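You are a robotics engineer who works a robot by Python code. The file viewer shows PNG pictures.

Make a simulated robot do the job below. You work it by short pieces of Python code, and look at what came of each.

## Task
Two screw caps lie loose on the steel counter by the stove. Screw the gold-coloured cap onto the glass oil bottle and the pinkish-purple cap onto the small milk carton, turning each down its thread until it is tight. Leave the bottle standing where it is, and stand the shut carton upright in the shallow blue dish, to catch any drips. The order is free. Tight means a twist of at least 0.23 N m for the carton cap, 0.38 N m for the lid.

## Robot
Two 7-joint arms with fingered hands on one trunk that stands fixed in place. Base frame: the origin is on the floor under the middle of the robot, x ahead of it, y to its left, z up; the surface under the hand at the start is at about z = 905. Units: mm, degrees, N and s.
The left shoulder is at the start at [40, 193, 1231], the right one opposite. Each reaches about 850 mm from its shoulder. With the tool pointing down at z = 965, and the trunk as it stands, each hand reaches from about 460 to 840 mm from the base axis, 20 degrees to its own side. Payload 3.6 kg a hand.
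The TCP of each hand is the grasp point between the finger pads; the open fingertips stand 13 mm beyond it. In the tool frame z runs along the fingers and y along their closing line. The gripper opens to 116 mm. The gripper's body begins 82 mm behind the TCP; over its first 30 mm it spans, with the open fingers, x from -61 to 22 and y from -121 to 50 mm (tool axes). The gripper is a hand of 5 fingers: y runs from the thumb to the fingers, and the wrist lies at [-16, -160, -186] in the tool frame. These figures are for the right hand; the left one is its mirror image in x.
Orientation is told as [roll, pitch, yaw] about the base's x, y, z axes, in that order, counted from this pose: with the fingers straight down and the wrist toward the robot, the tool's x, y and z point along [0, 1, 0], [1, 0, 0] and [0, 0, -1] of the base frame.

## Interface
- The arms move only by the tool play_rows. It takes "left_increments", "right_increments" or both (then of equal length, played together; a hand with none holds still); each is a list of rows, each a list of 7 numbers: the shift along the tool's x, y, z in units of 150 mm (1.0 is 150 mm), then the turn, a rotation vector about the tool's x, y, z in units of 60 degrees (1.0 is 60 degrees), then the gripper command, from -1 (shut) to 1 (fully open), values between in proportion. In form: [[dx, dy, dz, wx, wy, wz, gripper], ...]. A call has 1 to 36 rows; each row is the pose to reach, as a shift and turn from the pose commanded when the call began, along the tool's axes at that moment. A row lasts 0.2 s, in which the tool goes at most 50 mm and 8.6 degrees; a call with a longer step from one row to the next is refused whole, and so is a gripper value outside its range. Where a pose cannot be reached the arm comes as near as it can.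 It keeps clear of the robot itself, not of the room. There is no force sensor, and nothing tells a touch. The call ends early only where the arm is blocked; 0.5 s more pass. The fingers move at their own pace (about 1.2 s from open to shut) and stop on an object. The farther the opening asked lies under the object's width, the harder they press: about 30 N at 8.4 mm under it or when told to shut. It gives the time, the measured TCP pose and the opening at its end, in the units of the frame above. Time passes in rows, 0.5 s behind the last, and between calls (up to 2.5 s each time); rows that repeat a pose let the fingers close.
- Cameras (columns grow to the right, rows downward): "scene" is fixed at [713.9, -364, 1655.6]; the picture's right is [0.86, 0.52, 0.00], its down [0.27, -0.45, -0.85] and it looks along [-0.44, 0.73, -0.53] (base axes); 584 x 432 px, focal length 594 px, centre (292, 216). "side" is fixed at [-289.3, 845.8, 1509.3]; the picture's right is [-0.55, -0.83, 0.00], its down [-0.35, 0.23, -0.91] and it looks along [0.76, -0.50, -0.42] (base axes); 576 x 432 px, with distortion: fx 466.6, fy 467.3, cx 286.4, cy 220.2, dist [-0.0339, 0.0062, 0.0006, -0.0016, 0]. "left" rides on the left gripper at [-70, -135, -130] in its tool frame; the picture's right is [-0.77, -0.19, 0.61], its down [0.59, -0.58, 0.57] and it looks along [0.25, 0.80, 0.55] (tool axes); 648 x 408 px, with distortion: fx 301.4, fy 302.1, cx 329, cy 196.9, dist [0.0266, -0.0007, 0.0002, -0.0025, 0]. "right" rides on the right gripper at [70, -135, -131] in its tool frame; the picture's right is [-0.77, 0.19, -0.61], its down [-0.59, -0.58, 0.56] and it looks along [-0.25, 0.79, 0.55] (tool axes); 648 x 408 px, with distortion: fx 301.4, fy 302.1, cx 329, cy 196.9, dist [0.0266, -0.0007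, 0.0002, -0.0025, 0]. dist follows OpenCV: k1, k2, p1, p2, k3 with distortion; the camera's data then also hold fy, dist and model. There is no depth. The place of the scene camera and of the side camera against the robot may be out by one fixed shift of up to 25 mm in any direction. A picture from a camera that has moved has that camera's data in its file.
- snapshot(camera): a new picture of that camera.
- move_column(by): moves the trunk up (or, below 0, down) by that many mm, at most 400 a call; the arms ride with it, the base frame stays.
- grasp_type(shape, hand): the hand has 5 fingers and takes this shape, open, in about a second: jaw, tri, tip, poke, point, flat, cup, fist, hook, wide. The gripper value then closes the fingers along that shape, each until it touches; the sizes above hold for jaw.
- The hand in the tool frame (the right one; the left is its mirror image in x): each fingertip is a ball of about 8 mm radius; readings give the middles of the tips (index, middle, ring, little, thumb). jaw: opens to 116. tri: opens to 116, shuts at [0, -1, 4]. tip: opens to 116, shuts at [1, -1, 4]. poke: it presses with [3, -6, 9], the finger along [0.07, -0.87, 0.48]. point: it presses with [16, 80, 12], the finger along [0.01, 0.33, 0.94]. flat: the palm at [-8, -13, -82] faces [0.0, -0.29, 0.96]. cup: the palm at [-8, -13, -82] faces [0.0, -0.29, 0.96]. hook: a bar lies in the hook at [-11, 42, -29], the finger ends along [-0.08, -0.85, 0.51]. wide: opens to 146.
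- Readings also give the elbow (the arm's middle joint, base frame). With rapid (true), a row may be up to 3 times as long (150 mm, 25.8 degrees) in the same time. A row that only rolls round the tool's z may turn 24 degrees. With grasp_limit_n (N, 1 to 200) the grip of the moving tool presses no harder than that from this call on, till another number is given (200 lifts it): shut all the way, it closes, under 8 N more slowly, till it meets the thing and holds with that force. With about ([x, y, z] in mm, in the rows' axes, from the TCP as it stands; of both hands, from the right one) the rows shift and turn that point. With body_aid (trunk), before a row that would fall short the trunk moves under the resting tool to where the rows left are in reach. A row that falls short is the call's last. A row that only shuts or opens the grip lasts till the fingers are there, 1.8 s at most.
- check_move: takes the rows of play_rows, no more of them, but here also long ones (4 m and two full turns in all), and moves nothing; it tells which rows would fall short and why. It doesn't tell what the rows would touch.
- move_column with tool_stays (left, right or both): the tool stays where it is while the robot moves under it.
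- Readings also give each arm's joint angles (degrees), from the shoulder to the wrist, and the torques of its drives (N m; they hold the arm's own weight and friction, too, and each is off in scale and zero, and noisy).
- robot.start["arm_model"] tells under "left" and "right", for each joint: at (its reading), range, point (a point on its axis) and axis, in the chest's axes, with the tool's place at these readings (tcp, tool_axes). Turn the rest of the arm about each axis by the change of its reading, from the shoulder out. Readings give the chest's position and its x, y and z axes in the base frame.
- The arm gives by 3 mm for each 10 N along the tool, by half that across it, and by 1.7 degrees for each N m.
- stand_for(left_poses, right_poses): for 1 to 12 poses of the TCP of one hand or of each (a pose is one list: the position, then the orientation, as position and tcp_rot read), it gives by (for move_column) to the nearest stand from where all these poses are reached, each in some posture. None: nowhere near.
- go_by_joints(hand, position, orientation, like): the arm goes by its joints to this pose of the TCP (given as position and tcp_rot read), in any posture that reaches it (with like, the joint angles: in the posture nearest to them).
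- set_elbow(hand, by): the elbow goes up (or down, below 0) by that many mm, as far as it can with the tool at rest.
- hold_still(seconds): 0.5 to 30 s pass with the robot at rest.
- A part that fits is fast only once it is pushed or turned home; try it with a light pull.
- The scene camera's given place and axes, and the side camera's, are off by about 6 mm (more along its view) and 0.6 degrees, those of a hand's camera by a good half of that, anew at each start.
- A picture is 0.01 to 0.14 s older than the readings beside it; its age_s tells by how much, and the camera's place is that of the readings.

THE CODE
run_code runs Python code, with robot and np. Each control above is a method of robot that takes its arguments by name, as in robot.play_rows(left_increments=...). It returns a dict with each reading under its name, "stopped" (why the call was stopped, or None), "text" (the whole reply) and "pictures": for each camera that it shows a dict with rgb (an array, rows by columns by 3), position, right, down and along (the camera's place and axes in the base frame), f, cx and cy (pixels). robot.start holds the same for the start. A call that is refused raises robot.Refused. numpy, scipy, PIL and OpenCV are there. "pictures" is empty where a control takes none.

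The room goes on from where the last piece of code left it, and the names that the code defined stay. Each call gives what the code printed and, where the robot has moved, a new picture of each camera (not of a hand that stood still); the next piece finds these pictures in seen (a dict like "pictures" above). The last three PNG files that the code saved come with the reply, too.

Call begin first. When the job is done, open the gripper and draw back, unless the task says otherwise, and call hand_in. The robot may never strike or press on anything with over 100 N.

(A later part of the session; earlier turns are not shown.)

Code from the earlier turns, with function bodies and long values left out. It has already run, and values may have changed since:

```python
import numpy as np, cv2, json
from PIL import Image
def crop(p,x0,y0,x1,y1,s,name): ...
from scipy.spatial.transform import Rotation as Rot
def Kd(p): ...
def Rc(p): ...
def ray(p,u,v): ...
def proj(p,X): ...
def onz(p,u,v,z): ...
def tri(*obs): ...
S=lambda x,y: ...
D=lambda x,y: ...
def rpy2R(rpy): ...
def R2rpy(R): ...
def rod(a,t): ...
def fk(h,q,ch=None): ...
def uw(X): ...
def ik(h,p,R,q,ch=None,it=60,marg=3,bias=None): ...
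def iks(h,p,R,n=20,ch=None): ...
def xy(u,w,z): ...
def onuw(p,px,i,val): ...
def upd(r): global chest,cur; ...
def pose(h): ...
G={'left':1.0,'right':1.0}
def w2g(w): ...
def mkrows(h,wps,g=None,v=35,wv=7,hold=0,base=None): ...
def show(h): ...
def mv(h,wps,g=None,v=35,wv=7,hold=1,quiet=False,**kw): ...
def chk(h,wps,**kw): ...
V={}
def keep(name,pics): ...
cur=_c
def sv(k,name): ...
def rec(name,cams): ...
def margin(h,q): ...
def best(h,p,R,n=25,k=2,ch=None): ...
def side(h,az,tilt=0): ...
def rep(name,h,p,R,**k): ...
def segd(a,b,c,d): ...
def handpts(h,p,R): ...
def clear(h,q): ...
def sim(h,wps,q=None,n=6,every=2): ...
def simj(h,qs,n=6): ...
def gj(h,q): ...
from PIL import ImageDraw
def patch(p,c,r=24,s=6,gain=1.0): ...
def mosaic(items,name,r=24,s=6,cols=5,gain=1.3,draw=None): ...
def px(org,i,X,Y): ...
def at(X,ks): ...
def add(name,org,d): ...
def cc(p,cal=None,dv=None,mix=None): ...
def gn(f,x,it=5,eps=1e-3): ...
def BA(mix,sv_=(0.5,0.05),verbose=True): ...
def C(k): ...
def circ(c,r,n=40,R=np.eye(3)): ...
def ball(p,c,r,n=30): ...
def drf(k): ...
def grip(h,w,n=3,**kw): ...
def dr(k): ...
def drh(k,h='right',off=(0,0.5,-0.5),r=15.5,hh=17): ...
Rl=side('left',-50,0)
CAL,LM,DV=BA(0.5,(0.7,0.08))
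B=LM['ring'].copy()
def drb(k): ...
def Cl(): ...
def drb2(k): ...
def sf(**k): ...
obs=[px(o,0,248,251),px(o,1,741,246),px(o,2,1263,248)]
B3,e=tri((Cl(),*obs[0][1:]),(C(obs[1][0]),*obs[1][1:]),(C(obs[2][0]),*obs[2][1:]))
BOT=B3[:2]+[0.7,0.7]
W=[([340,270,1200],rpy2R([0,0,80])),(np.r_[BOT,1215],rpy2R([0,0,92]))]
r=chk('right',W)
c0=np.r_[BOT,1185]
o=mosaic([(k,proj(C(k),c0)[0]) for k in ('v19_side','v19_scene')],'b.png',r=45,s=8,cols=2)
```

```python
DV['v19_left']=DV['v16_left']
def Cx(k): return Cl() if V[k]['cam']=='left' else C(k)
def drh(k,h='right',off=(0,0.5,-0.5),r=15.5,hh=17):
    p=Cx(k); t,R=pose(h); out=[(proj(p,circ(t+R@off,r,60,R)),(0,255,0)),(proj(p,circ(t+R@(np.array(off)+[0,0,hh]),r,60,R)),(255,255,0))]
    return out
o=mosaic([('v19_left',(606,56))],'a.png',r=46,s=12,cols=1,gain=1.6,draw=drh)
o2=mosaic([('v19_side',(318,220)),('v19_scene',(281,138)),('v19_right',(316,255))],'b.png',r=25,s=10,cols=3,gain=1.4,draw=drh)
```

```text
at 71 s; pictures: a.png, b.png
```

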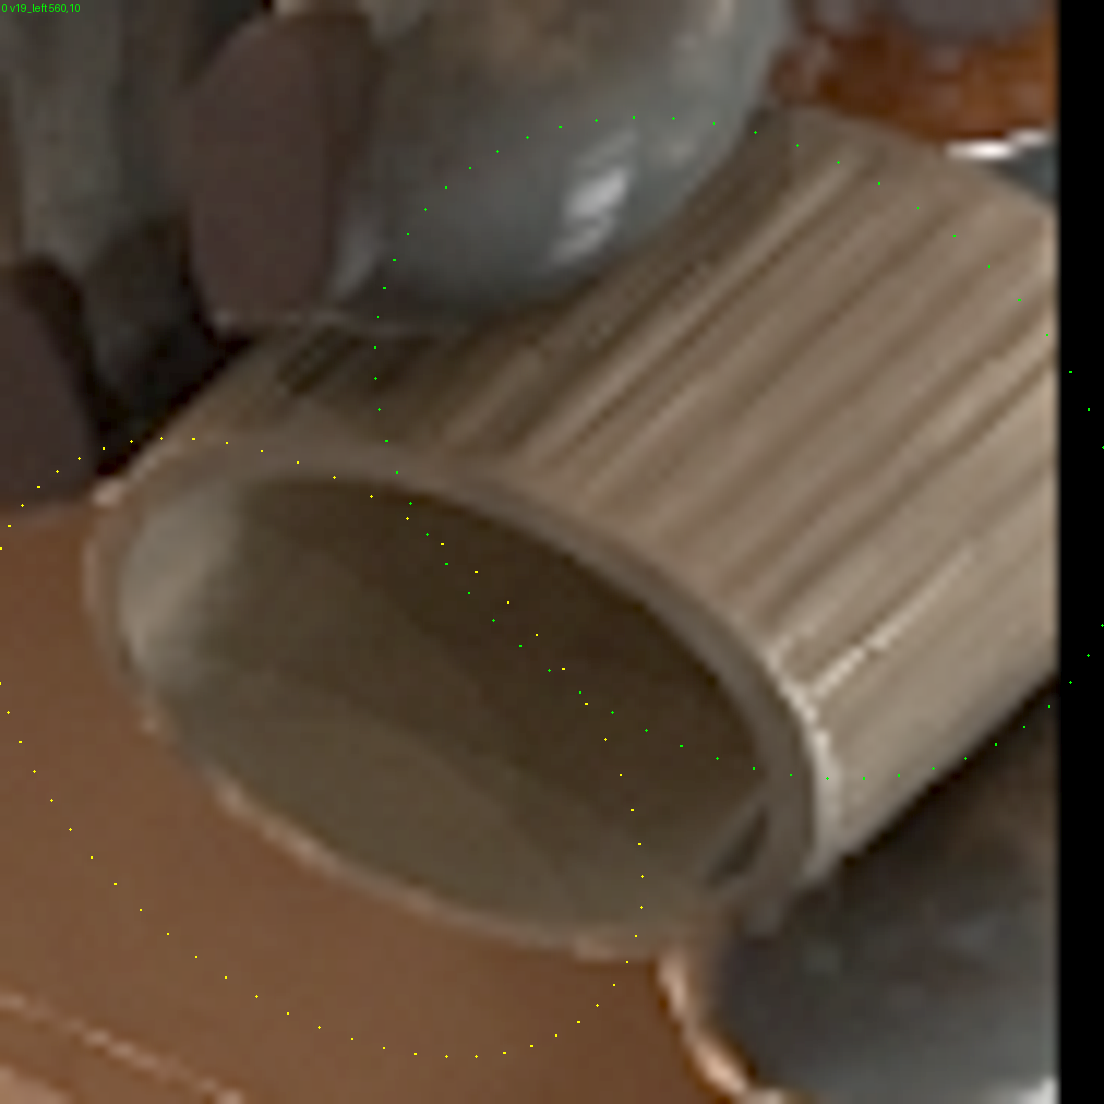

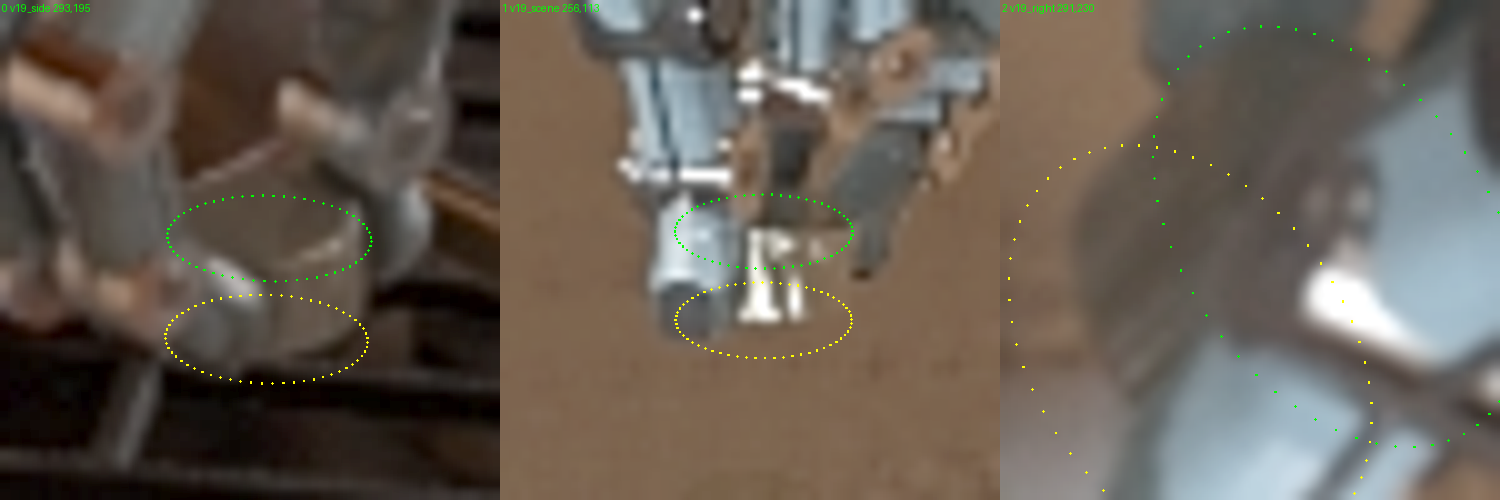

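```python
def axisR(a,b): return Rot.from_rotvec(np.radians([a,b,0])).as_matrix()
def cdist(p,c,r,R,pts):
    cur_=proj(p,circ(c,r,180,R)); out=[]
    ctr=cur_.mean(0)
    for q in pts:
        a=cur_; b=np.roll(cur_,-1,0); d=b-a; t=np.clip(((q-a)*d).sum(1)/(d*d).sum(1),0,1); f=a+d*t[:,None]; i=np.argmin(((f-q)**2).sum(1))
        n=np.array([d[i,1],-d[i,0]]); n/=np.linalg.norm(n); n*=np.sign(n@(f[i]-ctr)); out.append(n@(q-f[i]))
    return np.array(out)
def sdist(p,c,r,ax,pts):
    out=[]
    for q in pts:
        o_,d=ray(p,*q); n=np.cross(d,ax); n/=np.linalg.norm(n); out.append((abs(n@(c-o_))-r)*p['f']/np.linalg.norm(c-o_))
    return np.array(out)
def PX(org,i,L): return np.array([px(org,i,*q)[1:] for q in L])
outer=PX(o,0,[(85,570),(97,640),(150,728),(220,800),(310,862),(420,912),(520,942),(620,960),(836,800),(826,735),(778,658),(690,572),(600,517),(480,460),(350,432),(108,490)])
inner=PX(o,0,[(120,600),(240,482),(330,478),(450,500),(580,560),(690,652),(758,750)])
sil=PX(o,0,[(850,848),(950,765),(1050,680),(160,432),(225,362)])
t,R=pose('right'); p=Cl()
for rfix in (15.0,15.5,16):
    def f(x):
        c=t+R@x[:3]; Rr=R@axisR(x[3],x[4])
        return np.r_[cdist(p,c,rfix,Rr,outer),cdist(p,c,x[5],Rr,inner),sdist(p,c,rfix,Rr[:,2],sil)]/0.4
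    s=gn(f,[0,0,12,15,0,13.5],8); print(rfix,s.x,s.cost,np.sqrt(np.diag(s.cov)))
    if rfix==15.5: xg=s.x
def drc(k):
    p=Cx(k); c=t+R@xg[:3]; Rr=R@axisR(xg[3],xg[4]); return [(proj(p,circ(c,15.5,80,Rr)),(255,255,0)),(proj(p,circ(c-Rr[:,2]*17,15.5,80,Rr)),(0,255,0))]
mosaic([('v19_left',(606,56))],'a.png',r=46,s=8,cols=1,gain=1.6,draw=drc)
o2=mosaic([('v19_side',(318,220)),('v19_scene',(281,138)),('v19_right',(316,255))],'b.png',r=25,s=10,cols=3,gain=1.4,draw=drc)
```

```text
15.0 [ 4.2 -0.4 14.   9.9 -0.7 12.4] 11.050568750804707 [1.  0.1 0.6 0.3 0.3 0.1]
15.5 [-1.9 -1.  10.6  9.9 -0.7 12.8] 11.050533124026273 [1.  0.1 0.6 0.3 0.3 0.1]
16 [-7.9 -1.6  7.2  9.9 -0.7 13.3] 11.050497886181907 [1.1 0.1 0.6 0.3 0.3 0.1]
at 71 s; pictures: a.png, b.png
```

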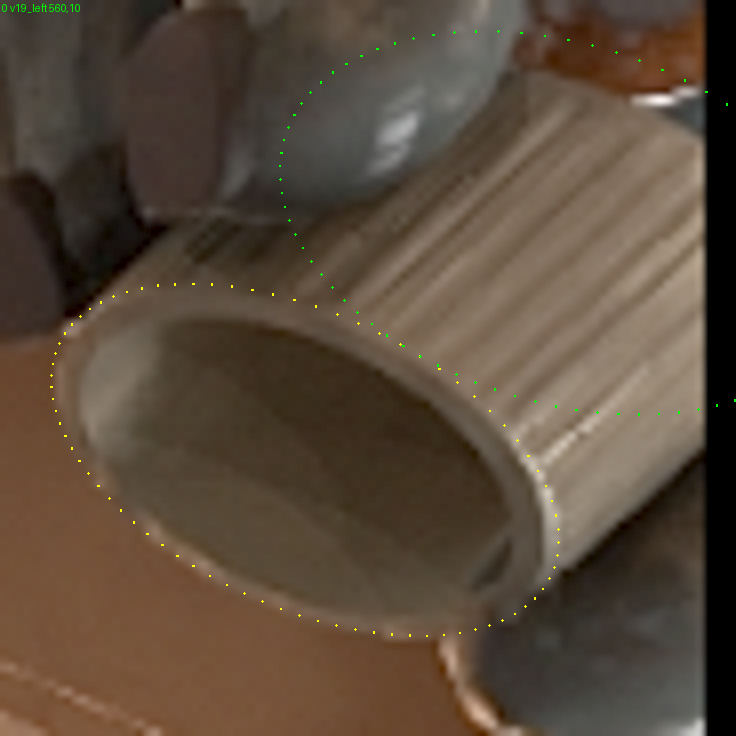

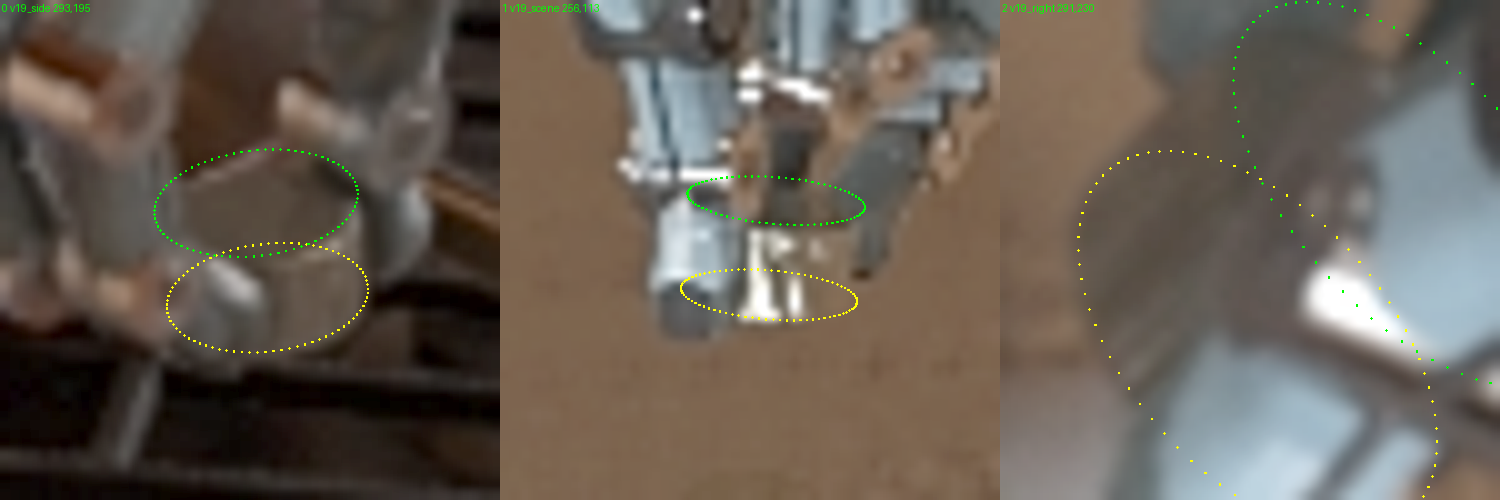

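```python
CMD={h:pose(h) for h in ('left','right')}
def mc(h,wps,g=None,v=35,wv=7,hold=1,quiet=False,**kw):
    rows=mkrows(h,wps,g,v,wv,hold,base=CMD[h])
    r=upd(robot.play_rows(**{h+'_increments':rows},**kw))
    if g is not None: G[h]=g
    Rl_=CMD[h][1]
    for p_,R_ in wps: Rl_=Rl_ if R_ is None else R_
    CMD[h]=(np.array(wps[-1][0],float),Rl_)
    if r.get('stopped'): CMD[h]=pose(h)
    if not quiet: err(h)
    return r
def err(h):
    t,R=pose(h); print(h,'pos',t,'err',t-CMD[h][0],'rot err',np.degrees(Rot.from_matrix(R@CMD[h][1].T).as_rotvec()),'w',cur[h+'_width'],'tq',cur[h+'_joint torques'])
CO=np.array([-1.0,-0.9,11.1]); CR=axisR(9.9,-0.7)
def capP(c,yaw,co=None,cr=None):
    R=rpy2R([0,0,yaw])@(CR if cr is None else cr).T; return np.array(c,float)-R@(CO if co is None else co),R
def arc(c0,y0,c1,y1,step=6,**k):
    n=max(1,int(np.ceil(abs(y1-y0)/step))); return [capP(np.array(c0)+(np.array(c1)-np.array(c0))*i/n,y0+(y1-y0)*i/n,**k) for i in range(1,n+1)]
ch=np.r_[BOT,1174]
for y in (60,65,70,75,115,120,125):
    r=robot.check_move(right_increments=mkrows('right',[capP(ch,92),capP(ch-[0,0,28],92)]+arc(ch-[0,0,28],92,ch-[0,0,28],y,step=2.5),base=CMD['right'])); print(y,r['text'].split('\n')[0][:150])
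mc('right',[capP(ch,100)],v=10,wv=4,hold=3); show('right'); rec('v20',['left','right','side','scene'])
c0=np.r_[BOT,1168]
o=mosaic([('v20_left',proj(Cl(),c0)[0])],'a.png',r=70,s=8,cols=1,gain=1.5)
o2=mosaic([(k,proj(C(k),c0)[0]) for k in ('v20_side','v20_scene','v20_right')],'b.png',r=36,s=7,cols=3)
```

```text
60 right hand would fall short: row 16 (row 16: the arm would meet the robot's body; short by 1.0 mm and 5.0 degrees; no clear posture reaches the last p
65 every row is in reach
70 every row is in reach
75 every row is in reach
115 every row is in reach
120 every row is in reach
125 every row is in reach
right pos [ 201.4  444.1 1186.8] err [-1.7 -0.5  1.7] rot err [ 0.  -0.  -0.1] w 23.8 tq [11.6, 8.16, 7.83, 0.06, 0.19, 1.28, -0.08]
right [ 201.4  444.1 1186.8] [ 0.7 -9.9 99.8] w 23.8 q [103.8  -7.1 -83.6  81.2  79.3 -19.3  20.9] elb [ 309.8  -17.5 1406.1] t 72.5
at 72 s; pictures: scene, right, side, a.png, b.png
```

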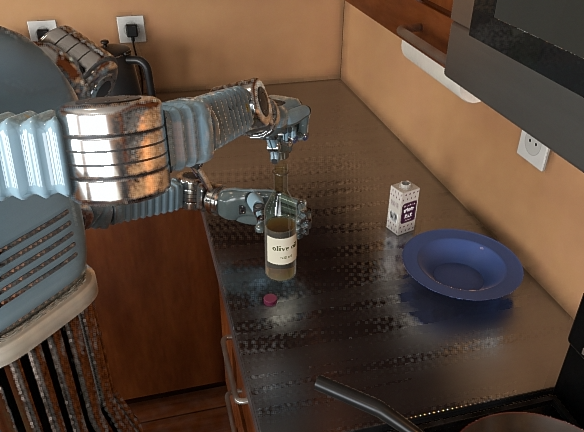

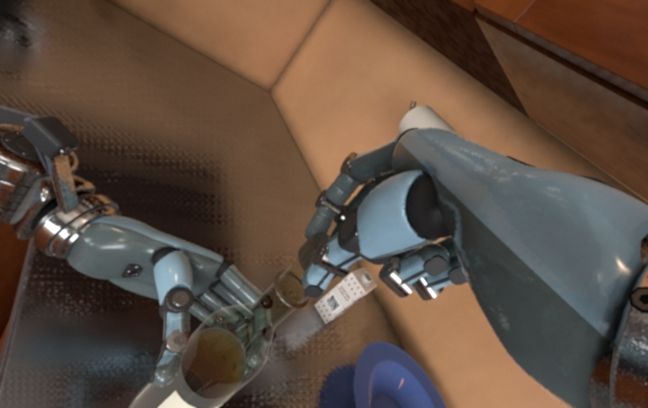

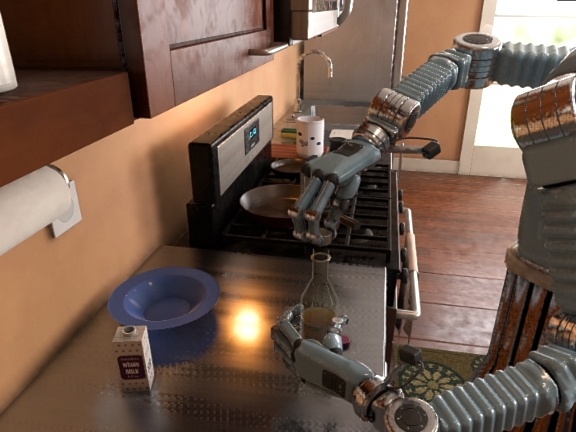

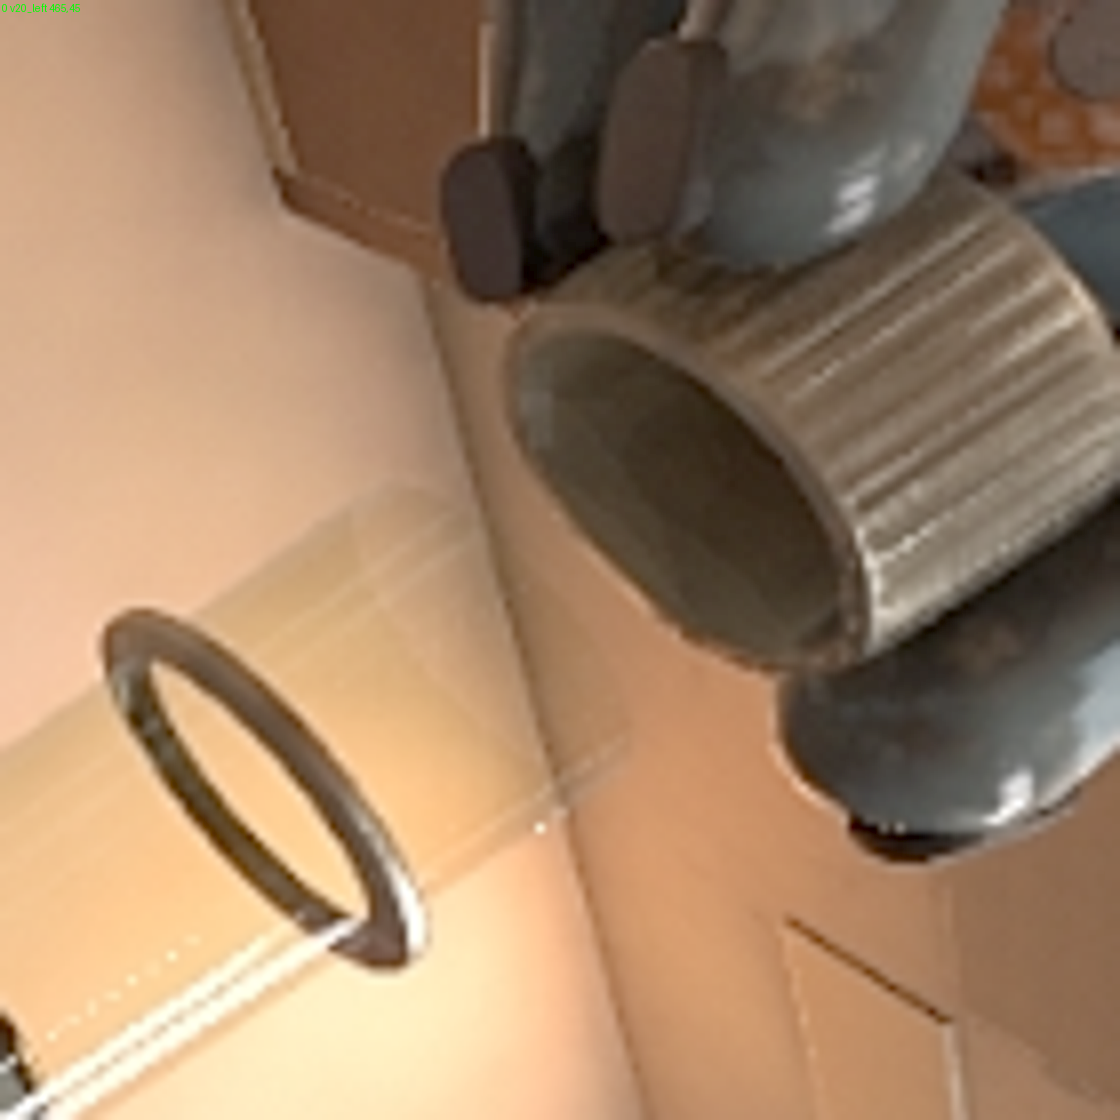

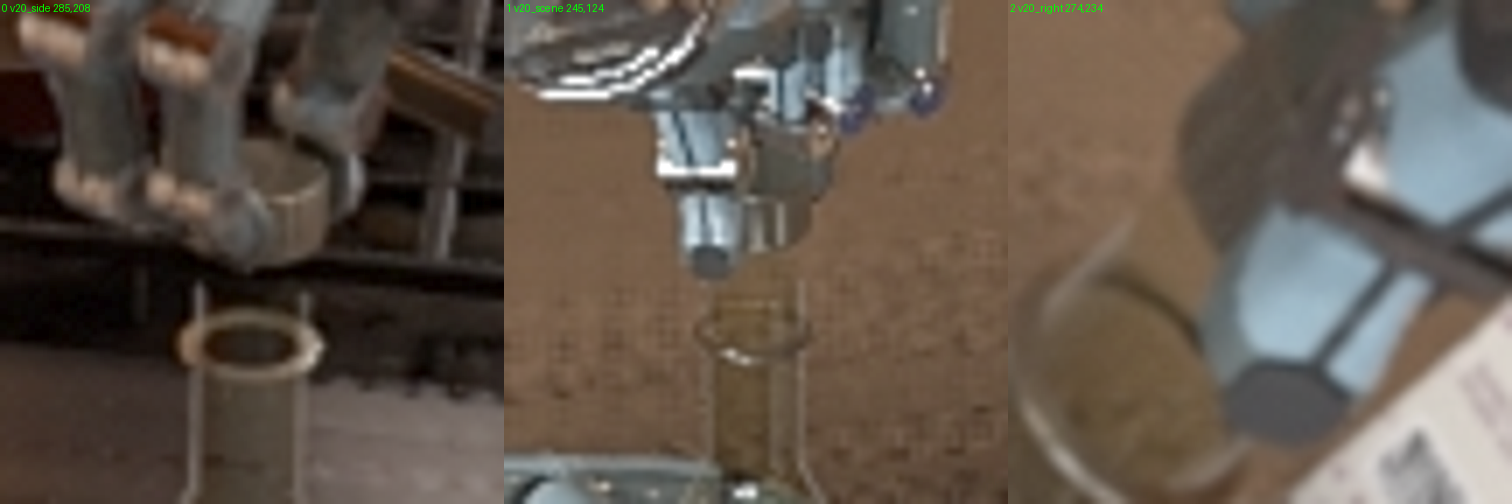

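```python
Bn,e=tri((Cl(),*px(o,0,265,787.5)[1:]),(C('v20_side'),*px(o2,0,251,343)[1:]),(C('v20_scene'),*px(o2,1,753,333)[1:])); print('ring',Bn,e)
outer=PX(o,0,[(502,385),(512,430),(545,490),(600,560),(680,632),(750,668),(800,672),(860,655),(877,600),(868,545),(835,475),(790,415),(720,355),(640,317),(570,307),(520,325)])
sil=PX(o,0,[(900,640),(1000,575),(1110,500)])
sS=PX(o2,0,[(328,210)]); sC=PX(o2,1,[(811,210)]); 
def f(x):
    c=x[:3]; Rr=axisR(x[3],x[4]); r=x[5]
    return np.r_[cdist(Cl(),c,r,Rr,outer),sdist(Cl(),c,r,Rr[:,2],sil),sdist(C('v20_side'),c,r,Rr[:,2],sS),sdist(C('v20_scene'),c,r,Rr[:,2],sC)]/0.4
s=gn(f,[*ch,0,0,15.4],8); print(s.x,s.cost,np.sqrt(np.diag(s.cov))); xc=s.x
print('offset cap-ring',xc[:2]-Bn[:2])
def drc(k):
    p=Cx(k); c=xc[:3]; Rr=axisR(xc[3],xc[4]); r=xc[5]
    return [(proj(p,circ(c,r,60,Rr)),(255,255,0)),(proj(p,circ(c+Rr[:,2]*15.5,r,60,Rr)),(0,255,0)),(proj(p,circ(Bn,15.3,60)),(255,0,0)),(proj(p,circ(np.r_[Bn[:2],1162],12.4,60)),(0,255,255))]
mosaic([('v20_left',proj(Cl(),c0)[0])],'a.png',r=70,s=6,cols=1,gain=1.5,draw=drc)
mosaic([(k,proj(C(k),c0)[0]) for k in ('v20_side','v20_scene','v20_right')],'b.png',r=36,s=7,cols=3,draw=drc);
```

```text
ring [ 203.9  444.8 1145.7] [0.3, 0.6, 0.6]
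[ 202.7  445.2 1175.1   -0.2    1.2   14.9] 8.660373969267953 [0.7 0.1 0.3 0.3 0.3 0.1]
offset cap-ring [-1.2  0.5]
at 72 s; pictures: a.png, b.png
```

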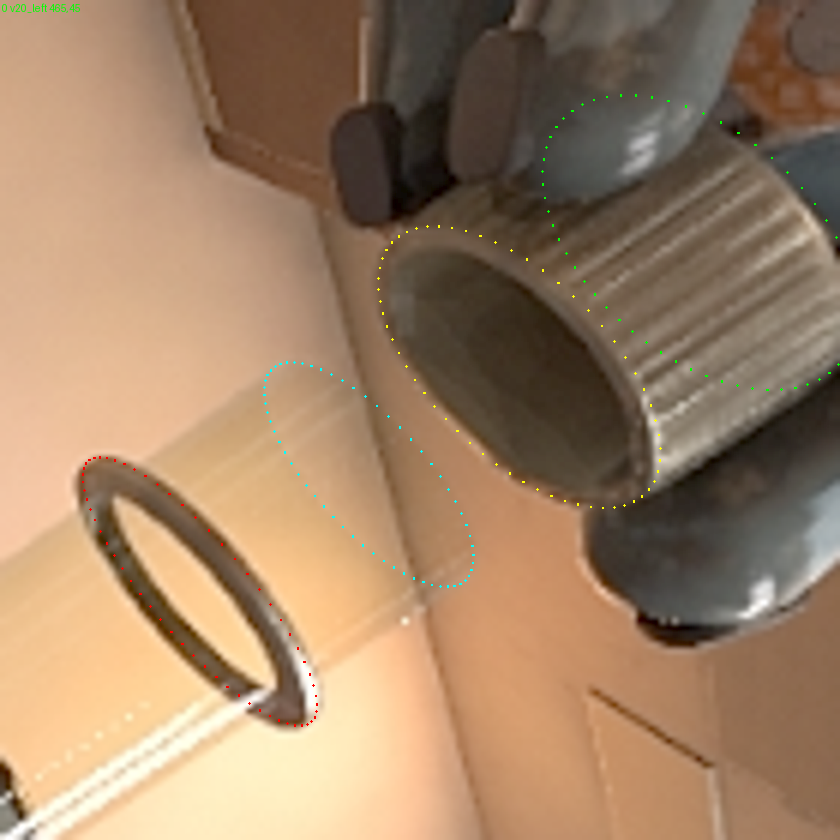

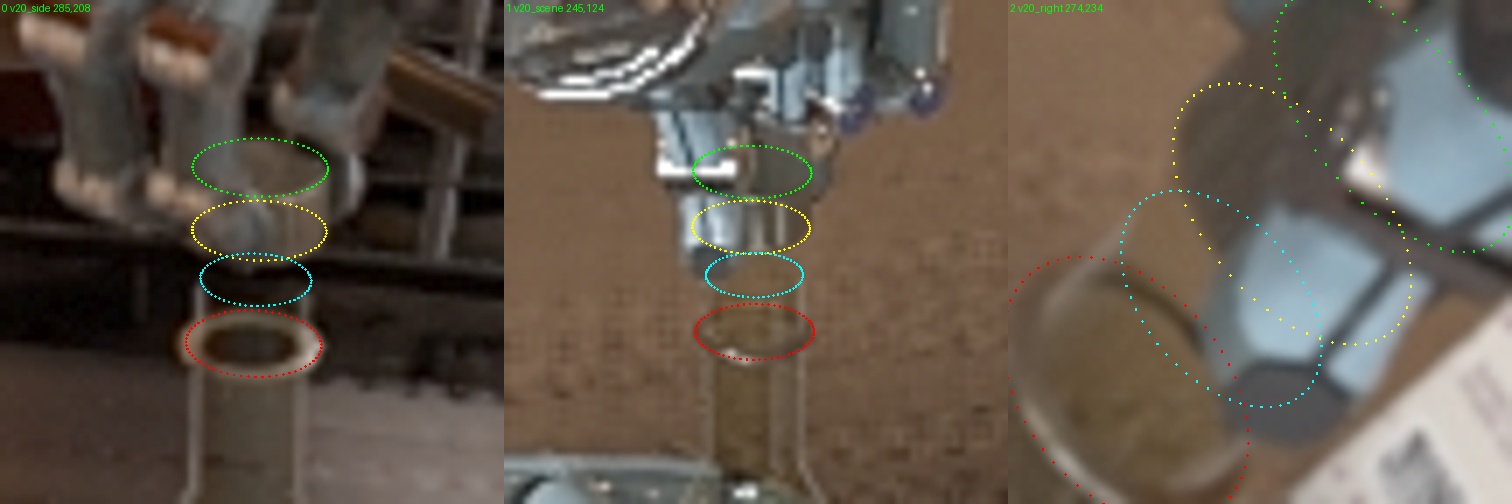

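```python
AX=BOT+[1.4,-0.5]
mc('right',arc(ch,100,np.r_[AX,1165.5],118,step=4),hold=3); show('right'); rec('v21',['left','right','side','scene'])
xc=np.array([*Bn[:2],1166.6,0,0,14.9])
o=mosaic([('v21_left',proj(Cl(),c0)[0])],'a.png',r=70,s=8,cols=1,gain=1.5,draw=drc)
o2=mosaic([(k,proj(C(k),c0)[0]) for k in ('v21_side','v21_scene','v21_right')],'b.png',r=36,s=7,cols=3,draw=drc)
```

```text
right pos [ 204.7  443.3 1178.4] err [-0.2 -0.6  1.8] rot err [-0.  -0.1 -0.4] w 23.8 tq [12.12, 6.0, 7.08, 1.71, 0.9, 1.13, -0.07]
right [ 204.7  443.3 1178.4] [  0.6  -9.8 117.6] w 23.8 q [ 93.1 -13.3 -72.4  63.6 117.8 -38.3 -41.2] elb [ 298.8   -6.4 1343.6] t 74.1
at 74 s; pictures: scene, right, side, a.png, b.png
```

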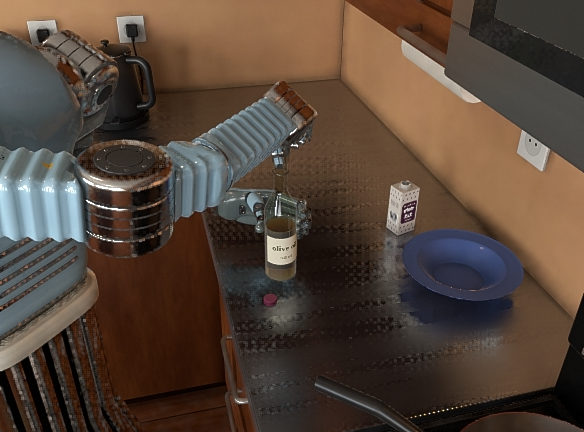

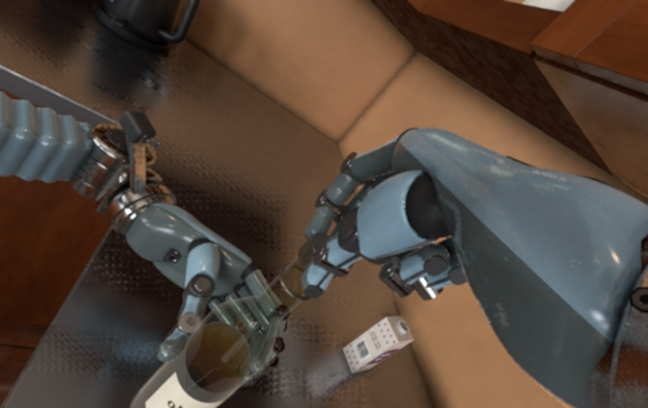

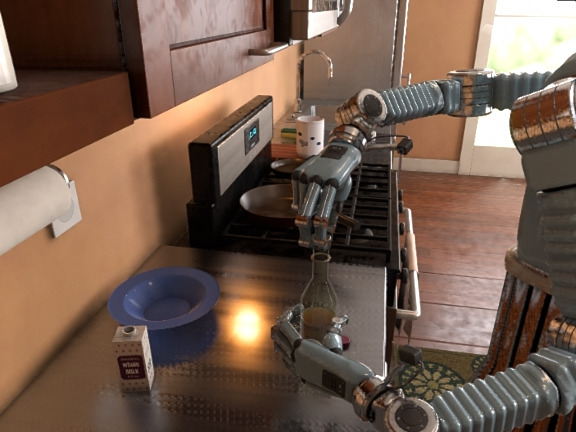

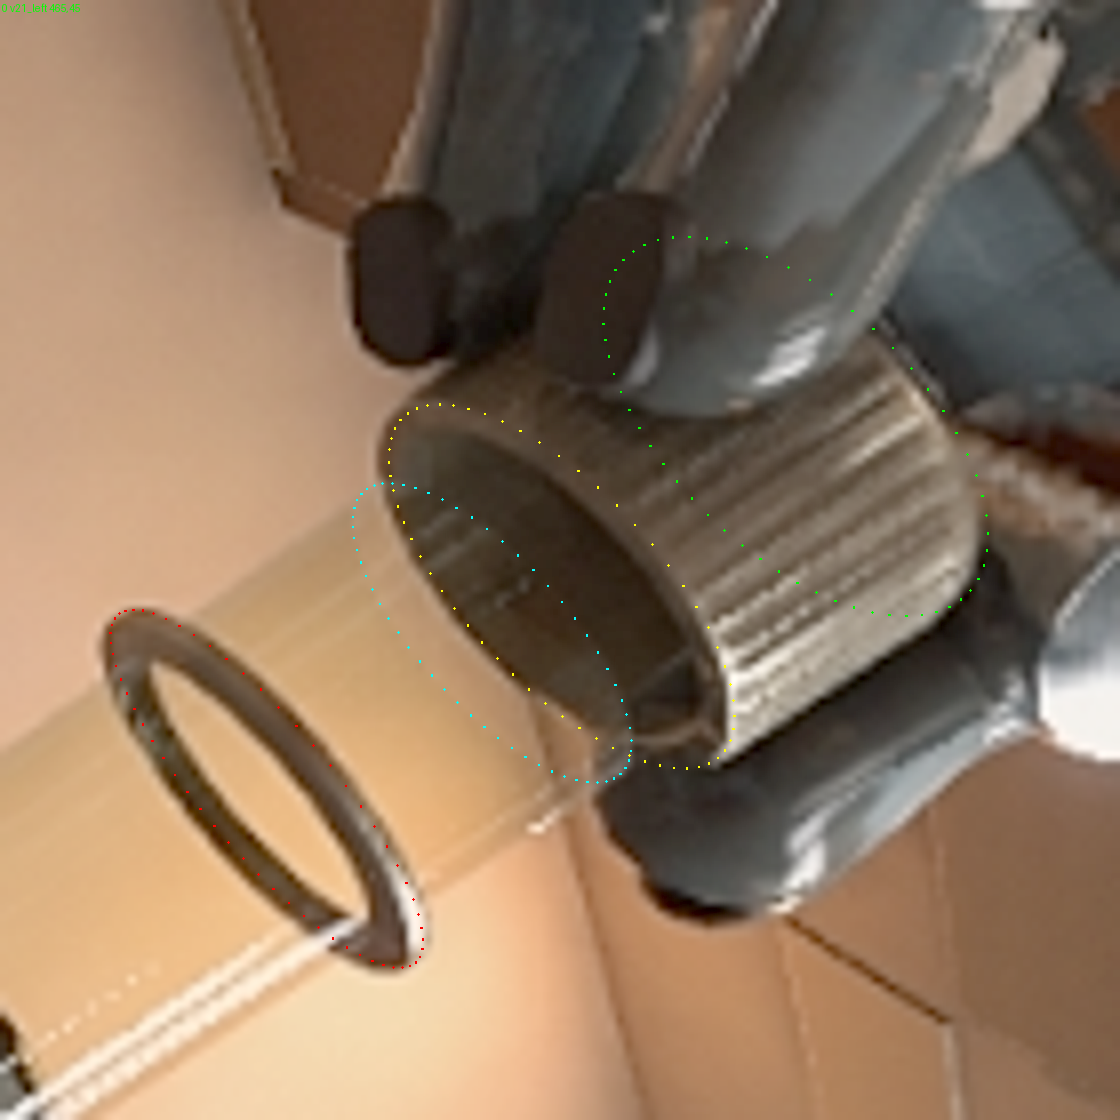

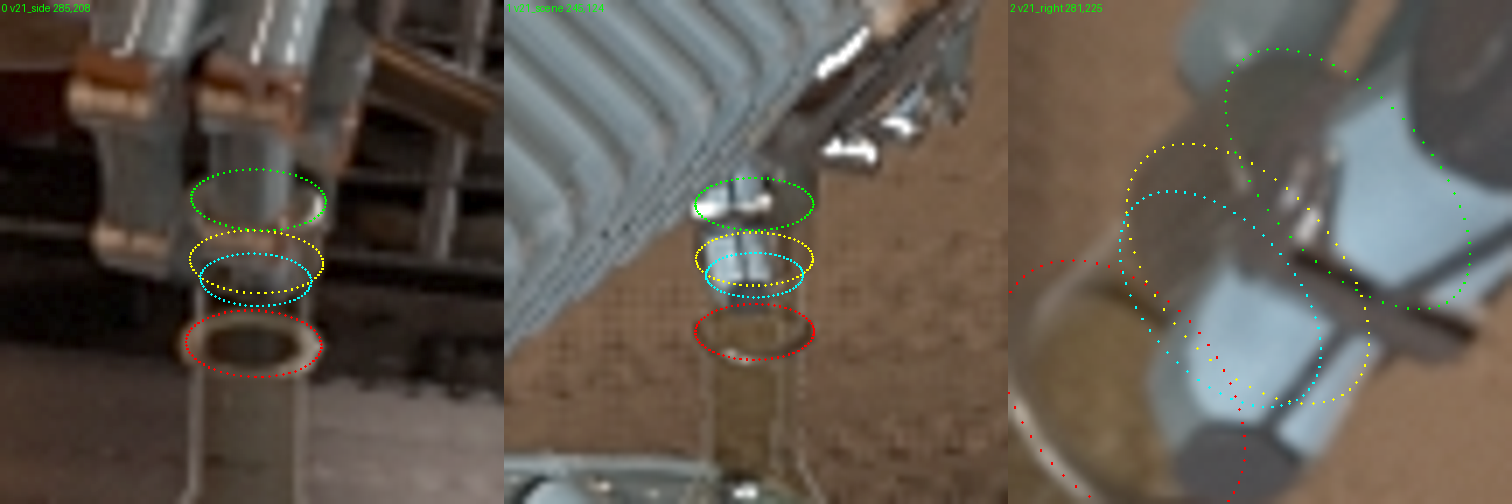

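```python
def Jac(h):
    p,R,pts,ax=fk(h,cur[h+'_joint angles']); return np.vstack([np.cross(ax,(p-pts)/1000).T,ax.T])
def wrench(h,t0):
    d=np.array(cur[h+'_joint torques'])-t0; Wt=np.array([1,1,1,1.5,4,4,6.])
    return -np.linalg.lstsq(Jac(h).T*Wt[:,None],d*Wt,rcond=None)[0]   # external wrench on the hand
T0=None
for z in (1163.5,1161.5,1159.5,1157.5,1155.5):
    mc('right',[capP(np.r_[AX,z],118)],hold=1)
    if T0 is None: T0=np.array(cur['right_joint torques'])
    w=wrench('right',T0); print('   z',z,'F',w[:3],'M',np.round(w[3:],2).tolist())
    if w[2]>6 or pose('right')[0][2]-CMD['right'][0][2]>4: break
rec('v22',['left','right'])
xc=np.array([*Bn[:2],z+0.7,0,0,14.9])
o=mosaic([('v22_left',proj(Cl(),c0)[0])],'a.png',r=70,s=7,cols=1,gain=1.5,draw=drc)
```

```text
right pos [ 204.   443.2 1175.8] err [-0.9 -0.7  1.2] rot err [-0.  -0.1 -0.4] w 23.8 tq [11.95, 5.93, 7.1, 2.24, 0.97, 1.0, -0.07]
   z 1163.5 F [-0. -0. -0.] M [-0.0, -0.0, -0.0]
right pos [ 204.6  443.4 1175.2] err [-0.3 -0.5  2.6] rot err [-0.  -0.1 -0.4] w 23.8 tq [10.79, 5.69, 6.98, 1.29, 0.94, 0.97, -0.08]
   z 1161.5 F [-3.5 -5.4  3.1] M [0.32, -0.91, -1.19]
right pos [ 204.8  442.1 1171.2] err [-0.1 -1.8  0.6] rot err [-0.  -0.1 -0.4] w 23.8 tq [11.33, 5.2, 7.1, 1.34, 0.93, 0.93, -0.11]
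   z 1159.5 F [-3.7 -8.   2.4] M [0.86, -0.84, -1.53]
right pos [ 204.3  441.4 1169.2] err [-0.6 -2.5  0.6] rot err [-0.  -0.1 -0.4] w 23.8 tq [12.36, 6.24, 6.96, 1.58, 0.9, 1.01, -0.05]
   z 1157.5 F [-1.9 -3.2 -0.2] M [0.64, -0.15, -0.5]
right pos [ 203.9  444.  1168.3] err [-1.   0.1  1.7] rot err [-0.  -0.1 -0.4] w 23.8 tq [11.57, 5.73, 7.37, 1.7, 0.97, 0.89, -0.1]
   z 1155.5 F [-2.6 -4.4  0.9] M [0.54, -0.55, -1.02]
at 78 s; pictures: scene, right, side, a.png
```

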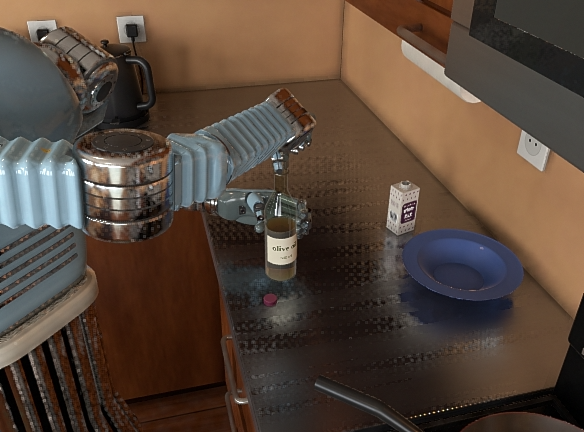

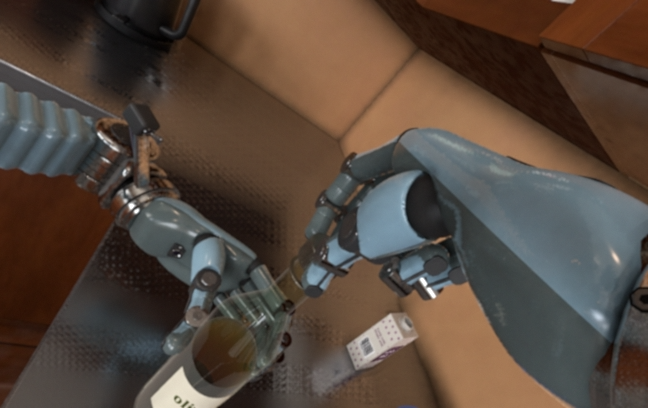

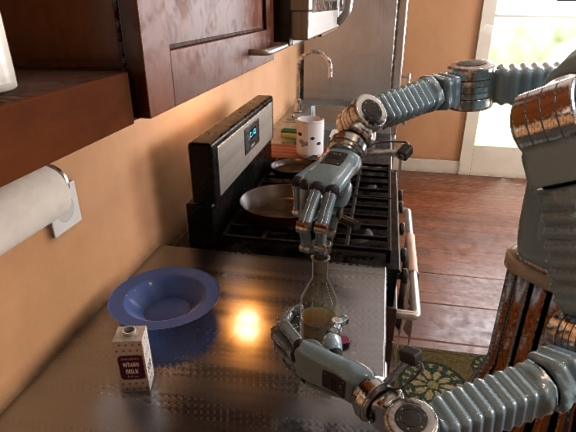

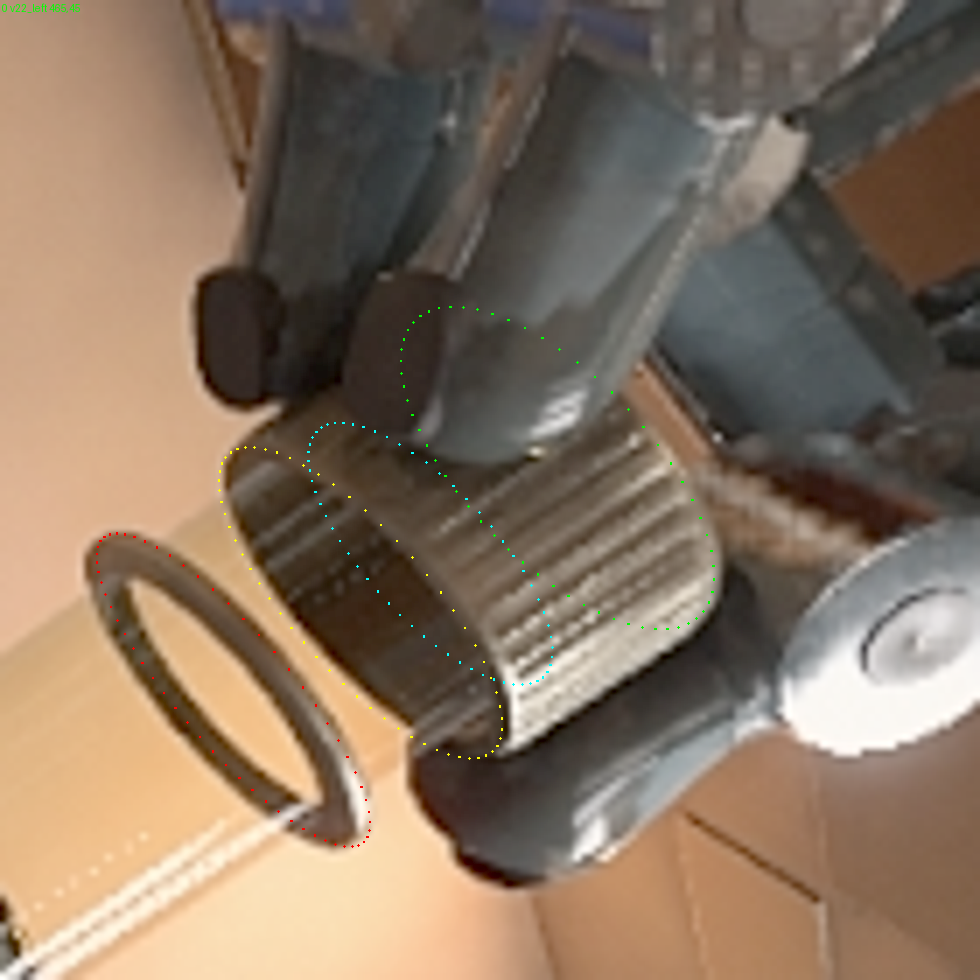

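```python
def unwrap(pic,cam,ctr,r,z0,z1,half=80,s=10):
    d=cam['position'][:2]-np.array(ctr[:2]); a0=np.arctan2(d[1],d[0])
    th=a0+np.radians(np.arange(-half,half,np.degrees(1/s/r))); zs=np.arange(z1,z0,-1/s)
    T,Z=np.meshgrid(th,zs); X=np.c_[ctr[0]+r*np.cos(T).ravel(),ctr[1]+r*np.sin(T).ravel(),Z.ravel()]
    uv=proj(cam,X).astype(np.float32).reshape(*T.shape,2)
    return cv2.remap(np.asarray(pic['rgb']).astype(np.uint8),uv[...,0],uv[...,1],cv2.INTER_CUBIC)
def strip(keys,name,cam,ctr,r,z0,z1,s=8,gain=1.4,cols=4):
    ims=[]
    for k in keys:
        a=unwrap(V[k],cam,ctr,r,z0,z1,s=s); a=(255*(a/255.)**(1/gain)).astype(np.uint8); im=Image.fromarray(a); d=ImageDraw.Draw(im)
        for z in range(int(z0)+1,int(z1)):
            y=(z1-z)*s
            if z%5==0: d.line((0,y,14,y),fill=(0,255,0)); d.text((16,y-5),str(z),fill=(0,255,0)); d.line((im.width//2-6,y,im.width//2+6,y),fill=(0,255,0))
            else: d.line((0,y,5,y),fill=(0,255,0)); d.point((im.width//2,y),fill=(0,255,0))
        d.text((60,2),k,fill=(255,255,0)); ims.append(im)
    w,h=ims[0].size; M=Image.new('RGB',((w+4)*min(cols,len(ims)),(h+4)*((len(ims)+cols-1)//cols)))
    for i,im in enumerate(ims): M.paste(im,((w+4)*(i%cols),(h+4)*(i//cols)))
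    M.save(name)
def force(h,t0):
    d=np.array(cur[h+'_joint torques'])-t0; Wt=np.array([1,1,1,1.5,4,4,6.])
    return -np.linalg.lstsq(Jac(h)[:3].T*Wt[:,None],d*Wt,rcond=None)[0]
T0=np.array(cur['right_joint torques']); ks=['v22_left']
for z in (1153.5,1151.5,1149.5):
    mc('right',[capP(np.r_[AX,z],118)],hold=1); F=force('right',T0); print('   z',z,'F',F); rec(f'd{z}',['left']); ks.append(f'd{z}_left')
    if F[2]>5: break
strip(ks,'a.png',Cl(),Bn,14.9,1138,1178)
```

```text
right pos [ 204.4  442.8 1166.3] err [-0.5 -1.1  1.7] rot err [-0.  -0.1 -0.4] w 23.8 tq [11.44, 5.35, 6.93, 1.62, 0.99, 0.7, -0.06]
   z 1153.5 F [0.3 0.3 0.7]
right pos [ 203.   442.1 1164.5] err [-1.9 -1.8  1.9] rot err [ 0.1 -0.  -0.1] w 23.6 tq [11.2, 5.45, 6.7, 1.5, 1.11, 0.29, -0.12]
   z 1151.5 F [0.3 2.5 0.4]
right pos [ 203.7  442.6 1164.5] err [-1.2 -1.3  3.9] rot err [0.  0.1 0.1] w 23.6 tq [11.53, 5.87, 5.27, 1.75, 0.63, 0.3, -0.11]
   z 1149.5 F [-0.3  1.6  3.1]
at 80 s; pictures: scene, right, side, a.png
```

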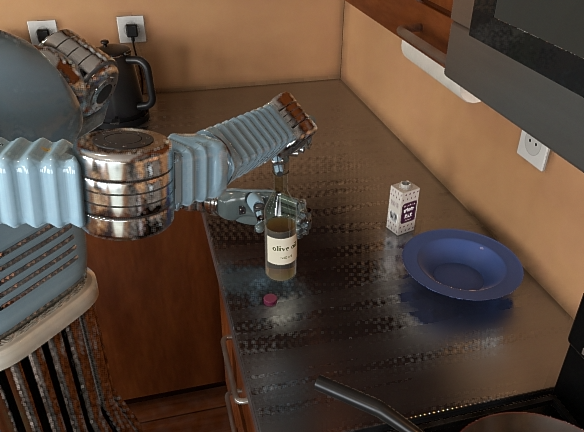

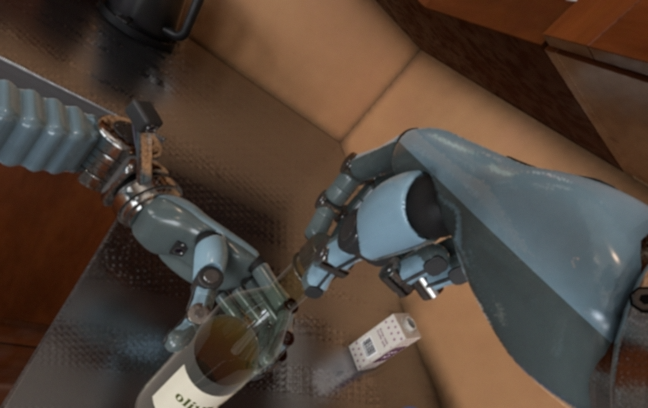

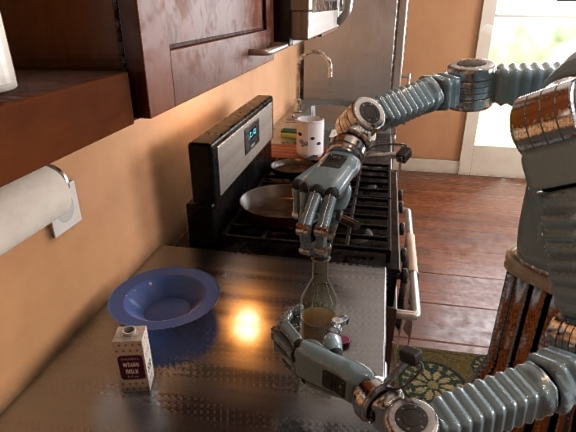

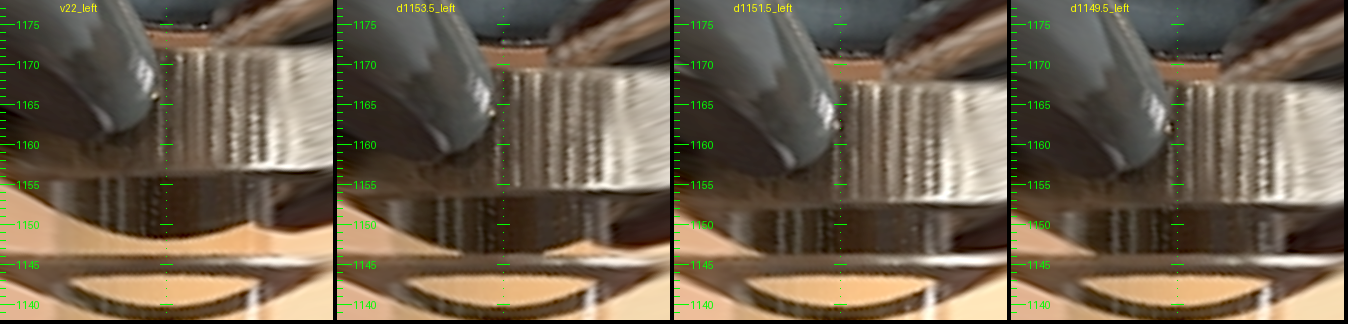

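```python
ks=['d1149.5_left']
r=robot.check_move(right_increments=mkrows('right',arc(np.r_[AX,1149.5],118,np.r_[AX,1149],70,step=4),base=CMD['right'])); print(r['text'][:100])
mc('right',arc(np.r_[AX,1149.5],118,np.r_[AX,1149.3],94,step=4),hold=1); rec('s1a',['left']); print(cur['left_joint torques'])
mc('right',arc(np.r_[AX,1149.3],94,np.r_[AX,1149],70,step=4),hold=1); rec('s1b',['left']); print(cur['left_joint torques']); show('right')
strip(ks+['s1a_left','s1b_left'],'a.png',Cl(),Bn,14.9,1138,1178,s=10)
o=mosaic([('s1b_left',proj(Cl(),c0)[0])],'b.png',r=70,s=6,cols=1,gain=1.5)
```

```text
every row is in reach
right fingertips at the last pose, as now bent (base frame): [[201.0, 464.0, 1
right pos [ 204.4  442.1 1161.2] err [-0.  -2.1  0.8] rot err [ 0.2  0.  -0. ] w 24.0 tq [10.3, 7.89, 8.52, 0.37, -0.31, 0.98, -0.19]
[-4.57, 5.29, 3.1, 5.57, 1.16, -0.08, -0.16]
right pos [ 202.8  443.4 1161.8] err [-1.2 -1.2  1.7] rot err [ 0.2 -0.4 -0.3] w 23.9 tq [10.37, 6.4, 7.93, 0.88, -1.11, 0.32, -0.1]
[-3.36, 5.53, 2.84, 5.5, 1.11, 0.15, -0.15]
right [ 202.8  443.4 1161.8] [  0.4 -10.2  69.7] w 23.9 q [ 98.8 -14.8 -81.7  90.9  29.3 -54.3  79.9] elb [ 290.6    9.  1369.5] t 84.2
at 84 s; pictures: scene, right, side, a.png, b.png
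```

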